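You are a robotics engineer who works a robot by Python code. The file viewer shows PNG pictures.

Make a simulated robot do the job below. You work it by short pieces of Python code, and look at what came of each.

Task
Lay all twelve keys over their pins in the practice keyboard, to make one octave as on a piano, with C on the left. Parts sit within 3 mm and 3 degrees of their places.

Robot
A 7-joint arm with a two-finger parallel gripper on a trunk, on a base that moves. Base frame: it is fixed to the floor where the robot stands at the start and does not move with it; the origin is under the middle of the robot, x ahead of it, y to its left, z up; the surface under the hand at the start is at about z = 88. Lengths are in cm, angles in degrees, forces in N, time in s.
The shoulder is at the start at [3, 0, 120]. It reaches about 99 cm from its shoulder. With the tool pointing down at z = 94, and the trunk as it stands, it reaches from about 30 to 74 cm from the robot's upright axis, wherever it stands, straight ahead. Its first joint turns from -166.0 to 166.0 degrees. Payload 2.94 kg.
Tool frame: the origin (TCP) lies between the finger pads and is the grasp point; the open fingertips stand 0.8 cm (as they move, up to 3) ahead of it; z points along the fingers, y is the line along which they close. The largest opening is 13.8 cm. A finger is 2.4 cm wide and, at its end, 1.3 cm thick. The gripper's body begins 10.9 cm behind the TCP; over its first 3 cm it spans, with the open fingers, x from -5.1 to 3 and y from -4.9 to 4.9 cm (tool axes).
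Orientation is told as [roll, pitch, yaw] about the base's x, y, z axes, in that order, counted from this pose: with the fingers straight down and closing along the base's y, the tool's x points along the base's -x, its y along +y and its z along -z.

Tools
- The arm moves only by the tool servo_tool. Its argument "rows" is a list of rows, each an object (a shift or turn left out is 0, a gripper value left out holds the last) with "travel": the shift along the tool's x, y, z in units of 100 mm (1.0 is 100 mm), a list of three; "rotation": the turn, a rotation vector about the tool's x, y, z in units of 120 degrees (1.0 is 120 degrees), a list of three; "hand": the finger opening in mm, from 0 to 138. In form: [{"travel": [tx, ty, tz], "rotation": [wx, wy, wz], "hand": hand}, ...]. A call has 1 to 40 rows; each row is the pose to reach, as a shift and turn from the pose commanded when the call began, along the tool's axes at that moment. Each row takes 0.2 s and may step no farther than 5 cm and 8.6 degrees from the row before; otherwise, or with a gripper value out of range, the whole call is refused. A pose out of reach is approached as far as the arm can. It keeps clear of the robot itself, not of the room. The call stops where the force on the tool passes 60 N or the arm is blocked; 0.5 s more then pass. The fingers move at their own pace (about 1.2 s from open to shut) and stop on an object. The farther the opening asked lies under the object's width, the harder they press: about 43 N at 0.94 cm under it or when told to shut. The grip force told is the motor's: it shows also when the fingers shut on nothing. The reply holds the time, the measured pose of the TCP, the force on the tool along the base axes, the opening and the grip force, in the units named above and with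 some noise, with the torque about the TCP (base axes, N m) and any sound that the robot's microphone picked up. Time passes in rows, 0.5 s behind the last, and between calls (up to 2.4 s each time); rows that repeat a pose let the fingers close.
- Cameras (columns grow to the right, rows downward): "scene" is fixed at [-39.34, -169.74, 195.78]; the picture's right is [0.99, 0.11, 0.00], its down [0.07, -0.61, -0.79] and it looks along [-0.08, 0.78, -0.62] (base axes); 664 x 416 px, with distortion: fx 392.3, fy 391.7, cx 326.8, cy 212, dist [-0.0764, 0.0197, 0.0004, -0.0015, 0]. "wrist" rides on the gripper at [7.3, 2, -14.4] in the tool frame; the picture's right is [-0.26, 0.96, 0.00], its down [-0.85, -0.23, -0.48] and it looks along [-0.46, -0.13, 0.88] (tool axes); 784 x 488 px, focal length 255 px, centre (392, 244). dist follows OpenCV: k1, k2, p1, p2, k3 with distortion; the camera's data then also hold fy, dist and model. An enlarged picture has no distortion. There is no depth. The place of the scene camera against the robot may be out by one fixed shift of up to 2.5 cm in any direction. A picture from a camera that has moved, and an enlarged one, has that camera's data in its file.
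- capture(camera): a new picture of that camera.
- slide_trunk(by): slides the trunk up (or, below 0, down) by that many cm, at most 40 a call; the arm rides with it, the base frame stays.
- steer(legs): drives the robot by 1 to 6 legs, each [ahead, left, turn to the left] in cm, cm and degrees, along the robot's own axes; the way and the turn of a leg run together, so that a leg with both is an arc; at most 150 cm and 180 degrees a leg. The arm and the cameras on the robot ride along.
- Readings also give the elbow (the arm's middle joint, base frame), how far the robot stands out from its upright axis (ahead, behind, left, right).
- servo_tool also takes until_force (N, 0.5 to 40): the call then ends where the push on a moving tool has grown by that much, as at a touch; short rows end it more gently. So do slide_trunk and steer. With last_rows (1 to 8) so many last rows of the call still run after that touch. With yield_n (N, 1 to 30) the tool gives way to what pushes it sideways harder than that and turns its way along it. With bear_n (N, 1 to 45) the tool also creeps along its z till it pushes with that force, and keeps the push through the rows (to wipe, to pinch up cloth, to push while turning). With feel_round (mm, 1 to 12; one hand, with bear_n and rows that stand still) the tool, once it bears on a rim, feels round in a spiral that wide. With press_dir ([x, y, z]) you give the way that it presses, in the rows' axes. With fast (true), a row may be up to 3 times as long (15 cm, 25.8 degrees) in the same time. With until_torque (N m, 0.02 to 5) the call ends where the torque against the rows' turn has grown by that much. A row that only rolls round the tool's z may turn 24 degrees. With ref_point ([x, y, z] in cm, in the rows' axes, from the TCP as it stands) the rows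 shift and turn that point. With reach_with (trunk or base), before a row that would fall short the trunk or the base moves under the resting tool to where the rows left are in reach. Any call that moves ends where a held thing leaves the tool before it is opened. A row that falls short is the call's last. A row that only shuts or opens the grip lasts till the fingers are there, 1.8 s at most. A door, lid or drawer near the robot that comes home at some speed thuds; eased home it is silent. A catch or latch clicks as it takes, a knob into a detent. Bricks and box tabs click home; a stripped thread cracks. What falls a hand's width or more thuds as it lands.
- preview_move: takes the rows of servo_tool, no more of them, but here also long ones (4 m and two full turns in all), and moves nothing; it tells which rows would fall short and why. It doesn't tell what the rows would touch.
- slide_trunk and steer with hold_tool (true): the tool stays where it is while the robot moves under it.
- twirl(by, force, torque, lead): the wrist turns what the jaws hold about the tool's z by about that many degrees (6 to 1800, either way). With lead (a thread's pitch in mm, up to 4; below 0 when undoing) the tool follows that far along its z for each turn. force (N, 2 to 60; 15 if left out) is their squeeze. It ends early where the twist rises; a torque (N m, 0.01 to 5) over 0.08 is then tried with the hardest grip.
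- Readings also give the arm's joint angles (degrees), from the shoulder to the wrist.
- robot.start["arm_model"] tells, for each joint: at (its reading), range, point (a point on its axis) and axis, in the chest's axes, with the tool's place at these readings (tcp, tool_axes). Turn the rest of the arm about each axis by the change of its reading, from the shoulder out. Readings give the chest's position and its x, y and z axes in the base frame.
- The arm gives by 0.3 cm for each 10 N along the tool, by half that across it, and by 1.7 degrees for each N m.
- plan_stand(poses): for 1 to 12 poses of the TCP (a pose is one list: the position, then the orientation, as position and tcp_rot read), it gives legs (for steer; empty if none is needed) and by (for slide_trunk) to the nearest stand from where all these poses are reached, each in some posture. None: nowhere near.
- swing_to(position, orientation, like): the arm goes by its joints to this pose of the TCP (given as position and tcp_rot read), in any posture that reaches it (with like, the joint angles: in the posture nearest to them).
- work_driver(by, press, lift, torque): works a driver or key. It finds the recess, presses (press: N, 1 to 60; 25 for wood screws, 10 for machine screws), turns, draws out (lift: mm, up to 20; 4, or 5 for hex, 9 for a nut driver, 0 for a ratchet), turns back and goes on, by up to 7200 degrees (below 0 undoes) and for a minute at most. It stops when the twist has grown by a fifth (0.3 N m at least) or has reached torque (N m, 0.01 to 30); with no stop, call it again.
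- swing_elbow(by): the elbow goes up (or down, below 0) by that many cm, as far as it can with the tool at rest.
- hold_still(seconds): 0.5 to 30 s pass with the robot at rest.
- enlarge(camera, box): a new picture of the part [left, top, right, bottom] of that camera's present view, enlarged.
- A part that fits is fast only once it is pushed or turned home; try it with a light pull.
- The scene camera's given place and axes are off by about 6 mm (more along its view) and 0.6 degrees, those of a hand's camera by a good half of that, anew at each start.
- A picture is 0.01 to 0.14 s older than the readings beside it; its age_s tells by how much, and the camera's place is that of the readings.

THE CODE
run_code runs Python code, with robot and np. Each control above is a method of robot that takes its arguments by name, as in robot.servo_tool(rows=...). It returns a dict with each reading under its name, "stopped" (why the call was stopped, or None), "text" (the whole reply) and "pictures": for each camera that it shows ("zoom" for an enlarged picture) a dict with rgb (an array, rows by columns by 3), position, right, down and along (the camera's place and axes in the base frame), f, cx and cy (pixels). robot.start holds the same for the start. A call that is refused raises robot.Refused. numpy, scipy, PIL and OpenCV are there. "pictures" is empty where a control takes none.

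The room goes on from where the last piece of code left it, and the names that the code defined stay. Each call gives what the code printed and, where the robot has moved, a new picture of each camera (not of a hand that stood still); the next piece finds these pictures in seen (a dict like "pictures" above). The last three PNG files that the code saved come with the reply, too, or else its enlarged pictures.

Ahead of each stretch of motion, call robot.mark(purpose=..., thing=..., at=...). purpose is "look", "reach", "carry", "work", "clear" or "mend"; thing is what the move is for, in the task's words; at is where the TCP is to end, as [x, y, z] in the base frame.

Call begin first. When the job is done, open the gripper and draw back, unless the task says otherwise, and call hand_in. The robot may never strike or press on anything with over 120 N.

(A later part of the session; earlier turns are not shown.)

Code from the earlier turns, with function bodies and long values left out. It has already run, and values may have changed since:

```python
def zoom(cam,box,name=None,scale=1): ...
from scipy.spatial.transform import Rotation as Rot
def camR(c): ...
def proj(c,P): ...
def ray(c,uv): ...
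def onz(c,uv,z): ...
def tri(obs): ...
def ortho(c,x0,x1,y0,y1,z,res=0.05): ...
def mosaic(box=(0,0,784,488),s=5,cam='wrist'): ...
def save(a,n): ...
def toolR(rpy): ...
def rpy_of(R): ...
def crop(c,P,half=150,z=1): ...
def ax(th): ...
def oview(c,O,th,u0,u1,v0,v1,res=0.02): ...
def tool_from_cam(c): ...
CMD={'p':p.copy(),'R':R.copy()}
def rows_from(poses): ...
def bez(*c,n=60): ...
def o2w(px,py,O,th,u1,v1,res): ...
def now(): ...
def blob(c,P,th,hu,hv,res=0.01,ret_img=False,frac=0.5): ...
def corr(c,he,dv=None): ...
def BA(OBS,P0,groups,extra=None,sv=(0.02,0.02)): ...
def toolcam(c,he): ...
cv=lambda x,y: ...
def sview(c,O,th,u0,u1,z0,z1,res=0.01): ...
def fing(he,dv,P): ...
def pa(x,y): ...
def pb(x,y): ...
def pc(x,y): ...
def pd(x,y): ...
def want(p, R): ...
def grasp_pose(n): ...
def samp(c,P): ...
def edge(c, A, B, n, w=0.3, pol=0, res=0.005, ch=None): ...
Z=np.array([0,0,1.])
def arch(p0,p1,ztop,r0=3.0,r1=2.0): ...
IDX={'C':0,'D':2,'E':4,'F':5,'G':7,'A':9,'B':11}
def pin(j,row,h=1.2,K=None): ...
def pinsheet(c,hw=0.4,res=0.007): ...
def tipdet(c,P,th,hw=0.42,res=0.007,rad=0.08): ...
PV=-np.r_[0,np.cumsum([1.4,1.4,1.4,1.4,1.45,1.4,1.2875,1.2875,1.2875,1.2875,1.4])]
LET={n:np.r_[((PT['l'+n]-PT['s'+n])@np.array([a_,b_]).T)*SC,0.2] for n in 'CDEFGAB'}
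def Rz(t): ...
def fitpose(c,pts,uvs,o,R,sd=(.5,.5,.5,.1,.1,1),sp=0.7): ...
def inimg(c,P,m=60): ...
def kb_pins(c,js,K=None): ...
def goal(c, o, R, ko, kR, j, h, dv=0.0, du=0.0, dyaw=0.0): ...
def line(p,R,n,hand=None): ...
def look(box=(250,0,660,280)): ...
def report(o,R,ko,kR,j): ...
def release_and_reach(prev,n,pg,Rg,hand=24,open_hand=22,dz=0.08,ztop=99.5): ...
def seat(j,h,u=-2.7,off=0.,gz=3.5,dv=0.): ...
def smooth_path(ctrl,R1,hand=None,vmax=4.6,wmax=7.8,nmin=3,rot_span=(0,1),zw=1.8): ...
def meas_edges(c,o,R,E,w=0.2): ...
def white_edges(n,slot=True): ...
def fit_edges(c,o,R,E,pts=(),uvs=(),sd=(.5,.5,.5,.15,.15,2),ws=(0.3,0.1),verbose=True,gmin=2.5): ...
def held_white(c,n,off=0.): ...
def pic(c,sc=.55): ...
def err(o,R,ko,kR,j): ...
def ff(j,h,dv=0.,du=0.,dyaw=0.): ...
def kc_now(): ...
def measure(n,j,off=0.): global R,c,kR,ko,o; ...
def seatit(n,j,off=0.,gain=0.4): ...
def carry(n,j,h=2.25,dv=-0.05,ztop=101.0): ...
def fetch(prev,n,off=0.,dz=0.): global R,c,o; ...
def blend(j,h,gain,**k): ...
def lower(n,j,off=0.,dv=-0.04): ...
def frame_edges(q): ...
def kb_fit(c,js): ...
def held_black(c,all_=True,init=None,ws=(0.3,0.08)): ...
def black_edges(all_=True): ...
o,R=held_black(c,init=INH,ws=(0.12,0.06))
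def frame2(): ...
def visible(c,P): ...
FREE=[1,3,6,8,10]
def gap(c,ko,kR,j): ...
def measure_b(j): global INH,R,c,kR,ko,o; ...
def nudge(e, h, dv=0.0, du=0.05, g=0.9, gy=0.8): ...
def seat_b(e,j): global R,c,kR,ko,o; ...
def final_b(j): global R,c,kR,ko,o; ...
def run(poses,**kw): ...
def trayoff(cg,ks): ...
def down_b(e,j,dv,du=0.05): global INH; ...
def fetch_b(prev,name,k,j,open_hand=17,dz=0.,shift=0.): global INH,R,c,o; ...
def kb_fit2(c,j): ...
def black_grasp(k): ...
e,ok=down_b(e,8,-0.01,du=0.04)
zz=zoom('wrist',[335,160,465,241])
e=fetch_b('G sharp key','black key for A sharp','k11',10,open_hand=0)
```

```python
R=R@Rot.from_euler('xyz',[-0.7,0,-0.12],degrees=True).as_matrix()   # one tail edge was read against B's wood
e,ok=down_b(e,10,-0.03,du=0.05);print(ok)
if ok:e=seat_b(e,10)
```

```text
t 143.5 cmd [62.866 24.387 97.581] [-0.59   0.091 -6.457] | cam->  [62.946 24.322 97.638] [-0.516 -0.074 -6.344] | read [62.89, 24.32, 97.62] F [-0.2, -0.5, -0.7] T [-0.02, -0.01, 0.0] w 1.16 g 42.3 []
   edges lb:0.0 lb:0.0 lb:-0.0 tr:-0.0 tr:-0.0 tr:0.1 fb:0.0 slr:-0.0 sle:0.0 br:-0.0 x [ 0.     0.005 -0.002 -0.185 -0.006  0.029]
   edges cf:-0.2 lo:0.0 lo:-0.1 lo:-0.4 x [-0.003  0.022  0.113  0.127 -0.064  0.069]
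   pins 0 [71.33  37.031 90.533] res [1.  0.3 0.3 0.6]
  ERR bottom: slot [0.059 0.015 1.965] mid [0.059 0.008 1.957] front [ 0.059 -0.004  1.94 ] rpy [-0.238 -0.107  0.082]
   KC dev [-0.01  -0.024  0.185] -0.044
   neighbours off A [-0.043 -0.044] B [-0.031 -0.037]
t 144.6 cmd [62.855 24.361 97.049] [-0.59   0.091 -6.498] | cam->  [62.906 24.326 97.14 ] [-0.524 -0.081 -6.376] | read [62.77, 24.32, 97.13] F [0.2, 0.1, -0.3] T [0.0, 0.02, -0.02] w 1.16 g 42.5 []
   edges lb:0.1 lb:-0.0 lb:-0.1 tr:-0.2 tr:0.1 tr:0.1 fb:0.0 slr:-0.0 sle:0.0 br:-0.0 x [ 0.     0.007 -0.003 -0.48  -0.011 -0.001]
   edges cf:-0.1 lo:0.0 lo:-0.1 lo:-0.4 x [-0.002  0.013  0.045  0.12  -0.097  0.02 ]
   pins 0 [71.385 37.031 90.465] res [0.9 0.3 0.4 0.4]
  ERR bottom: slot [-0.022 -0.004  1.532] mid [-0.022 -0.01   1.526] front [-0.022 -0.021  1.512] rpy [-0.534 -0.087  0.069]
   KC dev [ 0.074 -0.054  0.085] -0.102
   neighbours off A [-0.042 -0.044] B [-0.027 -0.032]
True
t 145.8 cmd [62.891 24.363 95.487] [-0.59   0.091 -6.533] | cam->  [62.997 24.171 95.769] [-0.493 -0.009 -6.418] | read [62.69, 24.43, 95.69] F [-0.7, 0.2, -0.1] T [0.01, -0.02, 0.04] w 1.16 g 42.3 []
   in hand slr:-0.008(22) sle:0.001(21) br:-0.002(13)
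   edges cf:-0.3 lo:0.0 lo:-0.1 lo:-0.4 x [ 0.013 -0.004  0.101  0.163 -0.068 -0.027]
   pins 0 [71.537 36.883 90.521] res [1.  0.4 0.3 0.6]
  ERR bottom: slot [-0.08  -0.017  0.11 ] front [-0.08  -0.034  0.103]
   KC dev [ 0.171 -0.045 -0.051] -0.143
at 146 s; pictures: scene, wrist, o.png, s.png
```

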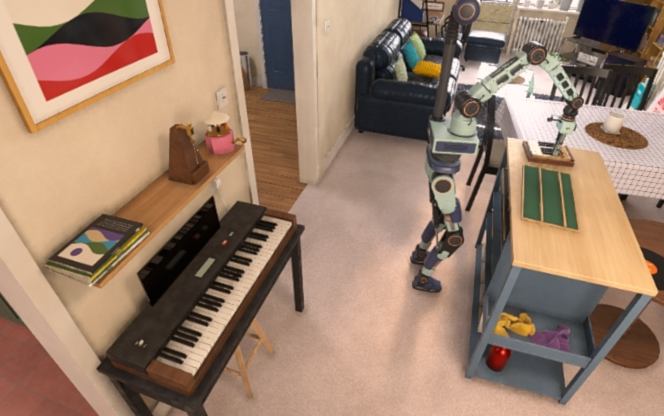

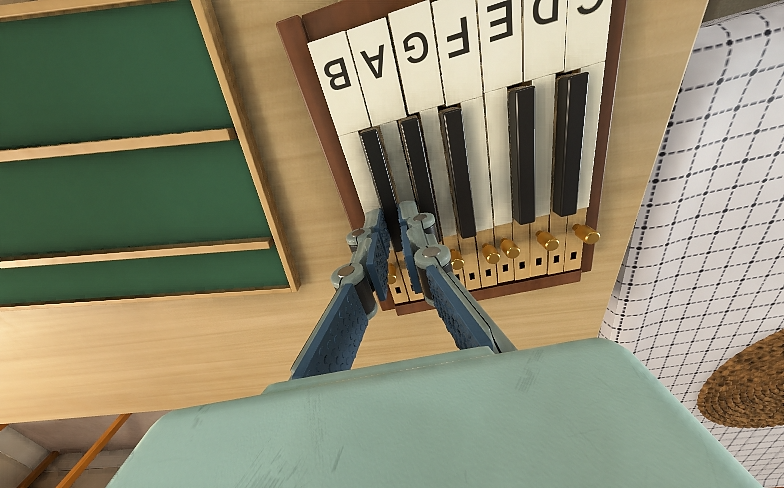

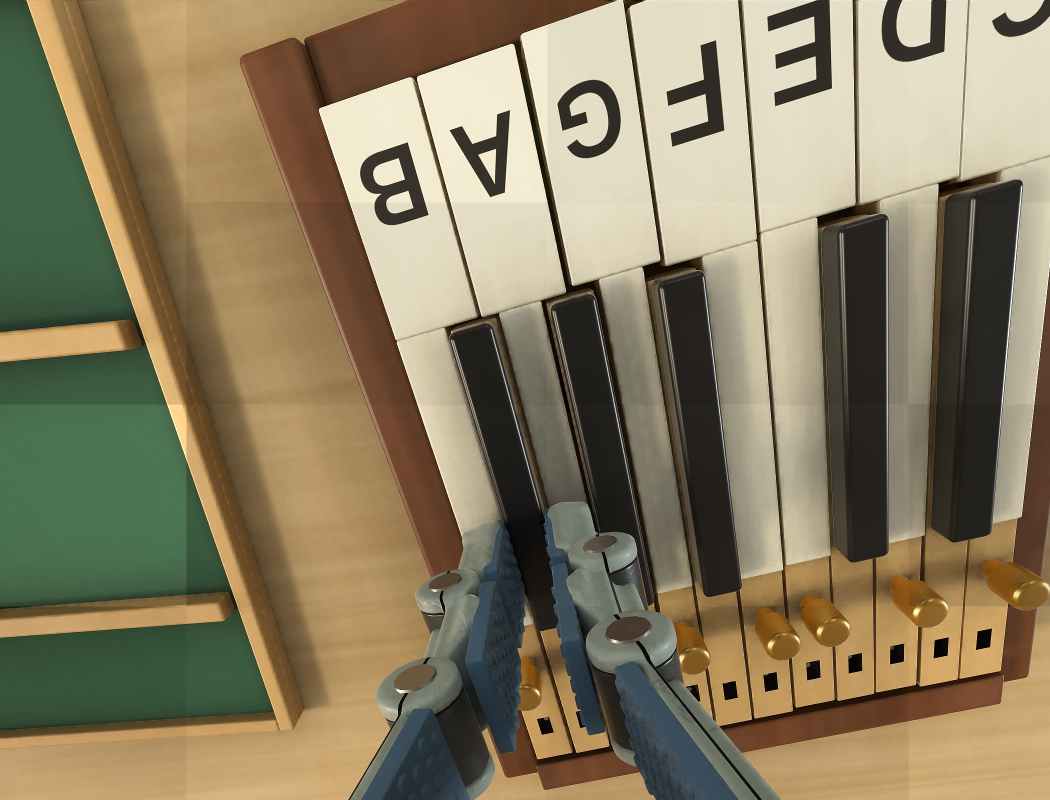

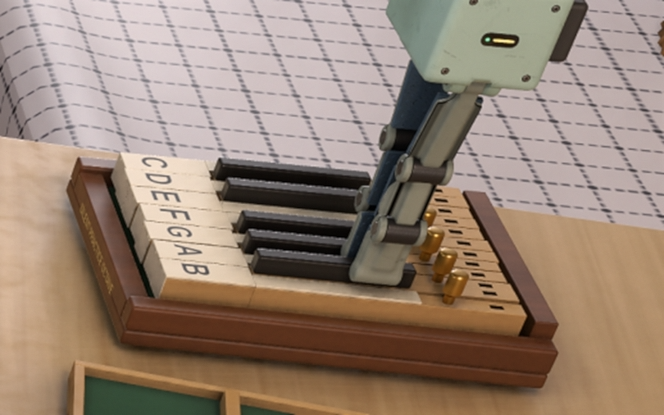

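```python
pe=np.array([64.5,27.5,111.0])
robot.mark(purpose='clear',thing='A sharp key',at=pe.tolist())
r=run([(CMD['p']-0.08*Z,CMD['R'],None),(CMD['p']-0.08*Z,CMD['R'],14.7)])
assert r['width']>1.4 and r['grip_force']<2
p0=CMD['p']+0.35*Z
path=smooth_path(np.vstack([p0,bez(p0+3*Z,p0+9*Z,pe)]),toolR([0,0,-6.5]))
path=[(p0,CMD['R'],None)]+[(q[0],q[1],138 if q[0][2]>102 else None) for q in path]
r=run(path)
c=look((200,20,600,300));ko,kR=kb_fit2(c,-1)
th=np.degrees(np.arctan2(kR[1,0],kR[0,0]));print(th)
for j in range(12):
    P=ko+kR@np.array([0,PV[j],1.6]);b=blob(c,P,th,0.75,0.45);print(j,None if b is None else (kR.T@(b[1]-P),np.round(b[2],2)))
for n in 'CDEFGAB':
    P=ko+kR@(np.array([0,PV[IDX[n]],1.6])+LET[n]);b=blob(c,P,th,1.3,1.0);print(n,'letter',kR.T@(b[1]-P))
save(oview(c,ko+1.7*Z,th,-22,5,-20,5,0.025),'o.png')
zz=zoom('scene',[515,130,582,172]);save(zz['rgb'],'s.png')
```

```text
t 146.5 cmd [62.891 24.363 95.407] [-0.59   0.091 -6.533] | cam->  [62.881 24.312 95.584] [-0.607  0.456 -6.366] | read [62.85, 24.34, 95.43] F [-0.5, 0.4, 0.6] T [0.01, -0.06, -0.02] w 1.44 g 0.1 []
t 149.2 cmd [ 64.5  27.5 111. ] [ 0.   0.  -6.5] | cam->  [ 64.46   27.427 111.205] [-0.177 -0.066 -6.421] | read [64.36, 27.62, 111.08] F [-0.3, 0.1, -0.3] T [-0.03, 0.01, -0.01] w 13.8 g 0.0 []
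   edges cf:-0.1 lo:-0.2 lo:-0.2 lo:-0.2 x [ 0.008  0.012  0.097  0.032 -0.017  0.021]
   pins 0 [71.355 36.97  90.517] res [0.4 0.5 0.1 0.1 0.2 0.2]
-6.54946569947549
0 (array([ 0.103, -0.059,  0.   ]), array([0.75, 0.45, 0.32]))
1 (array([ 0.104, -0.012, -0.   ]), array([0.74, 0.45, 0.32]))
2 (array([-0.012, -0.031,  0.   ]), array([0.74, 0.45, 0.32]))
3 (array([ 0.018,  0.004, -0.   ]), array([0.75, 0.46, 0.33]))
4 (array([-0.045,  0.017,  0.   ]), array([0.74, 0.45, 0.32]))
5 (array([ 0.084,  0.02 , -0.   ]), array([0.76, 0.45, 0.32]))
6 (array([ 0.106,  0.024, -0.   ]), array([0.75, 0.45, 0.32]))
7 (array([-0.07 ,  0.023,  0.   ]), array([0.75, 0.45, 0.32]))
8 (array([-0.07 , -0.018,  0.   ]), array([0.75, 0.45, 0.32]))
9 (array([ 0.037, -0.05 ,  0.   ]), array([0.75, 0.45, 0.32]))
10 (array([-0.076, -0.008,  0.   ]), array([0.74, 0.45, 0.32]))
11 (array([ 0.005, -0.057,  0.   ]), array([0.74, 0.45, 0.33]))
C letter [ 0.115 -0.046 -0.   ]
D letter [-0.006  0.033 -0.   ]
E letter [-0.035  0.034 -0.   ]
F letter [ 0.094  0.038 -0.   ]
G letter [-0.071  0.029  0.   ]
A letter [ 0.032 -0.045  0.   ]
B letter [ 0.006 -0.047  0.   ]
at 149 s; pictures: scene, wrist, o.png, s.png
```

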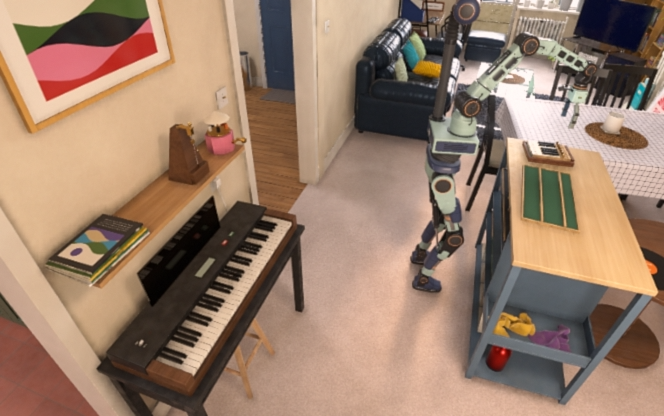

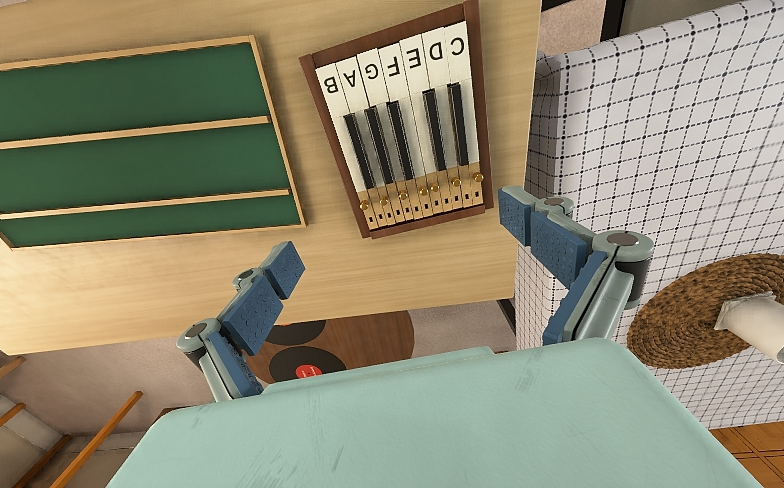

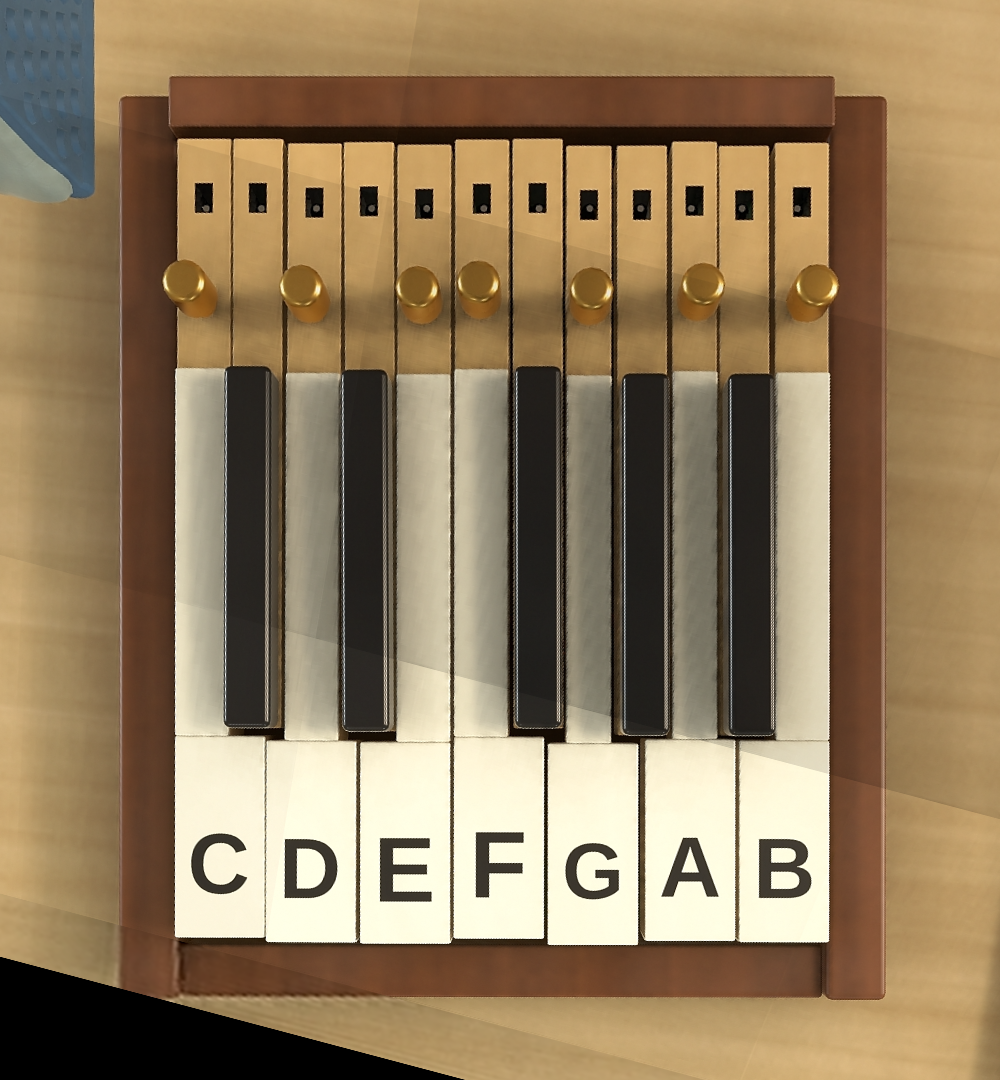

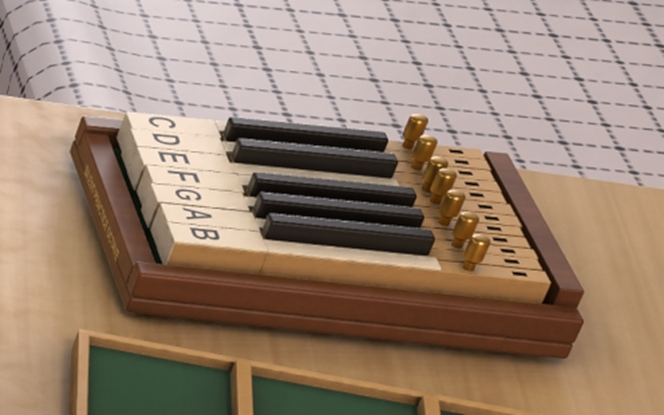

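Request:
hand_in()

```text
Handed in.
```

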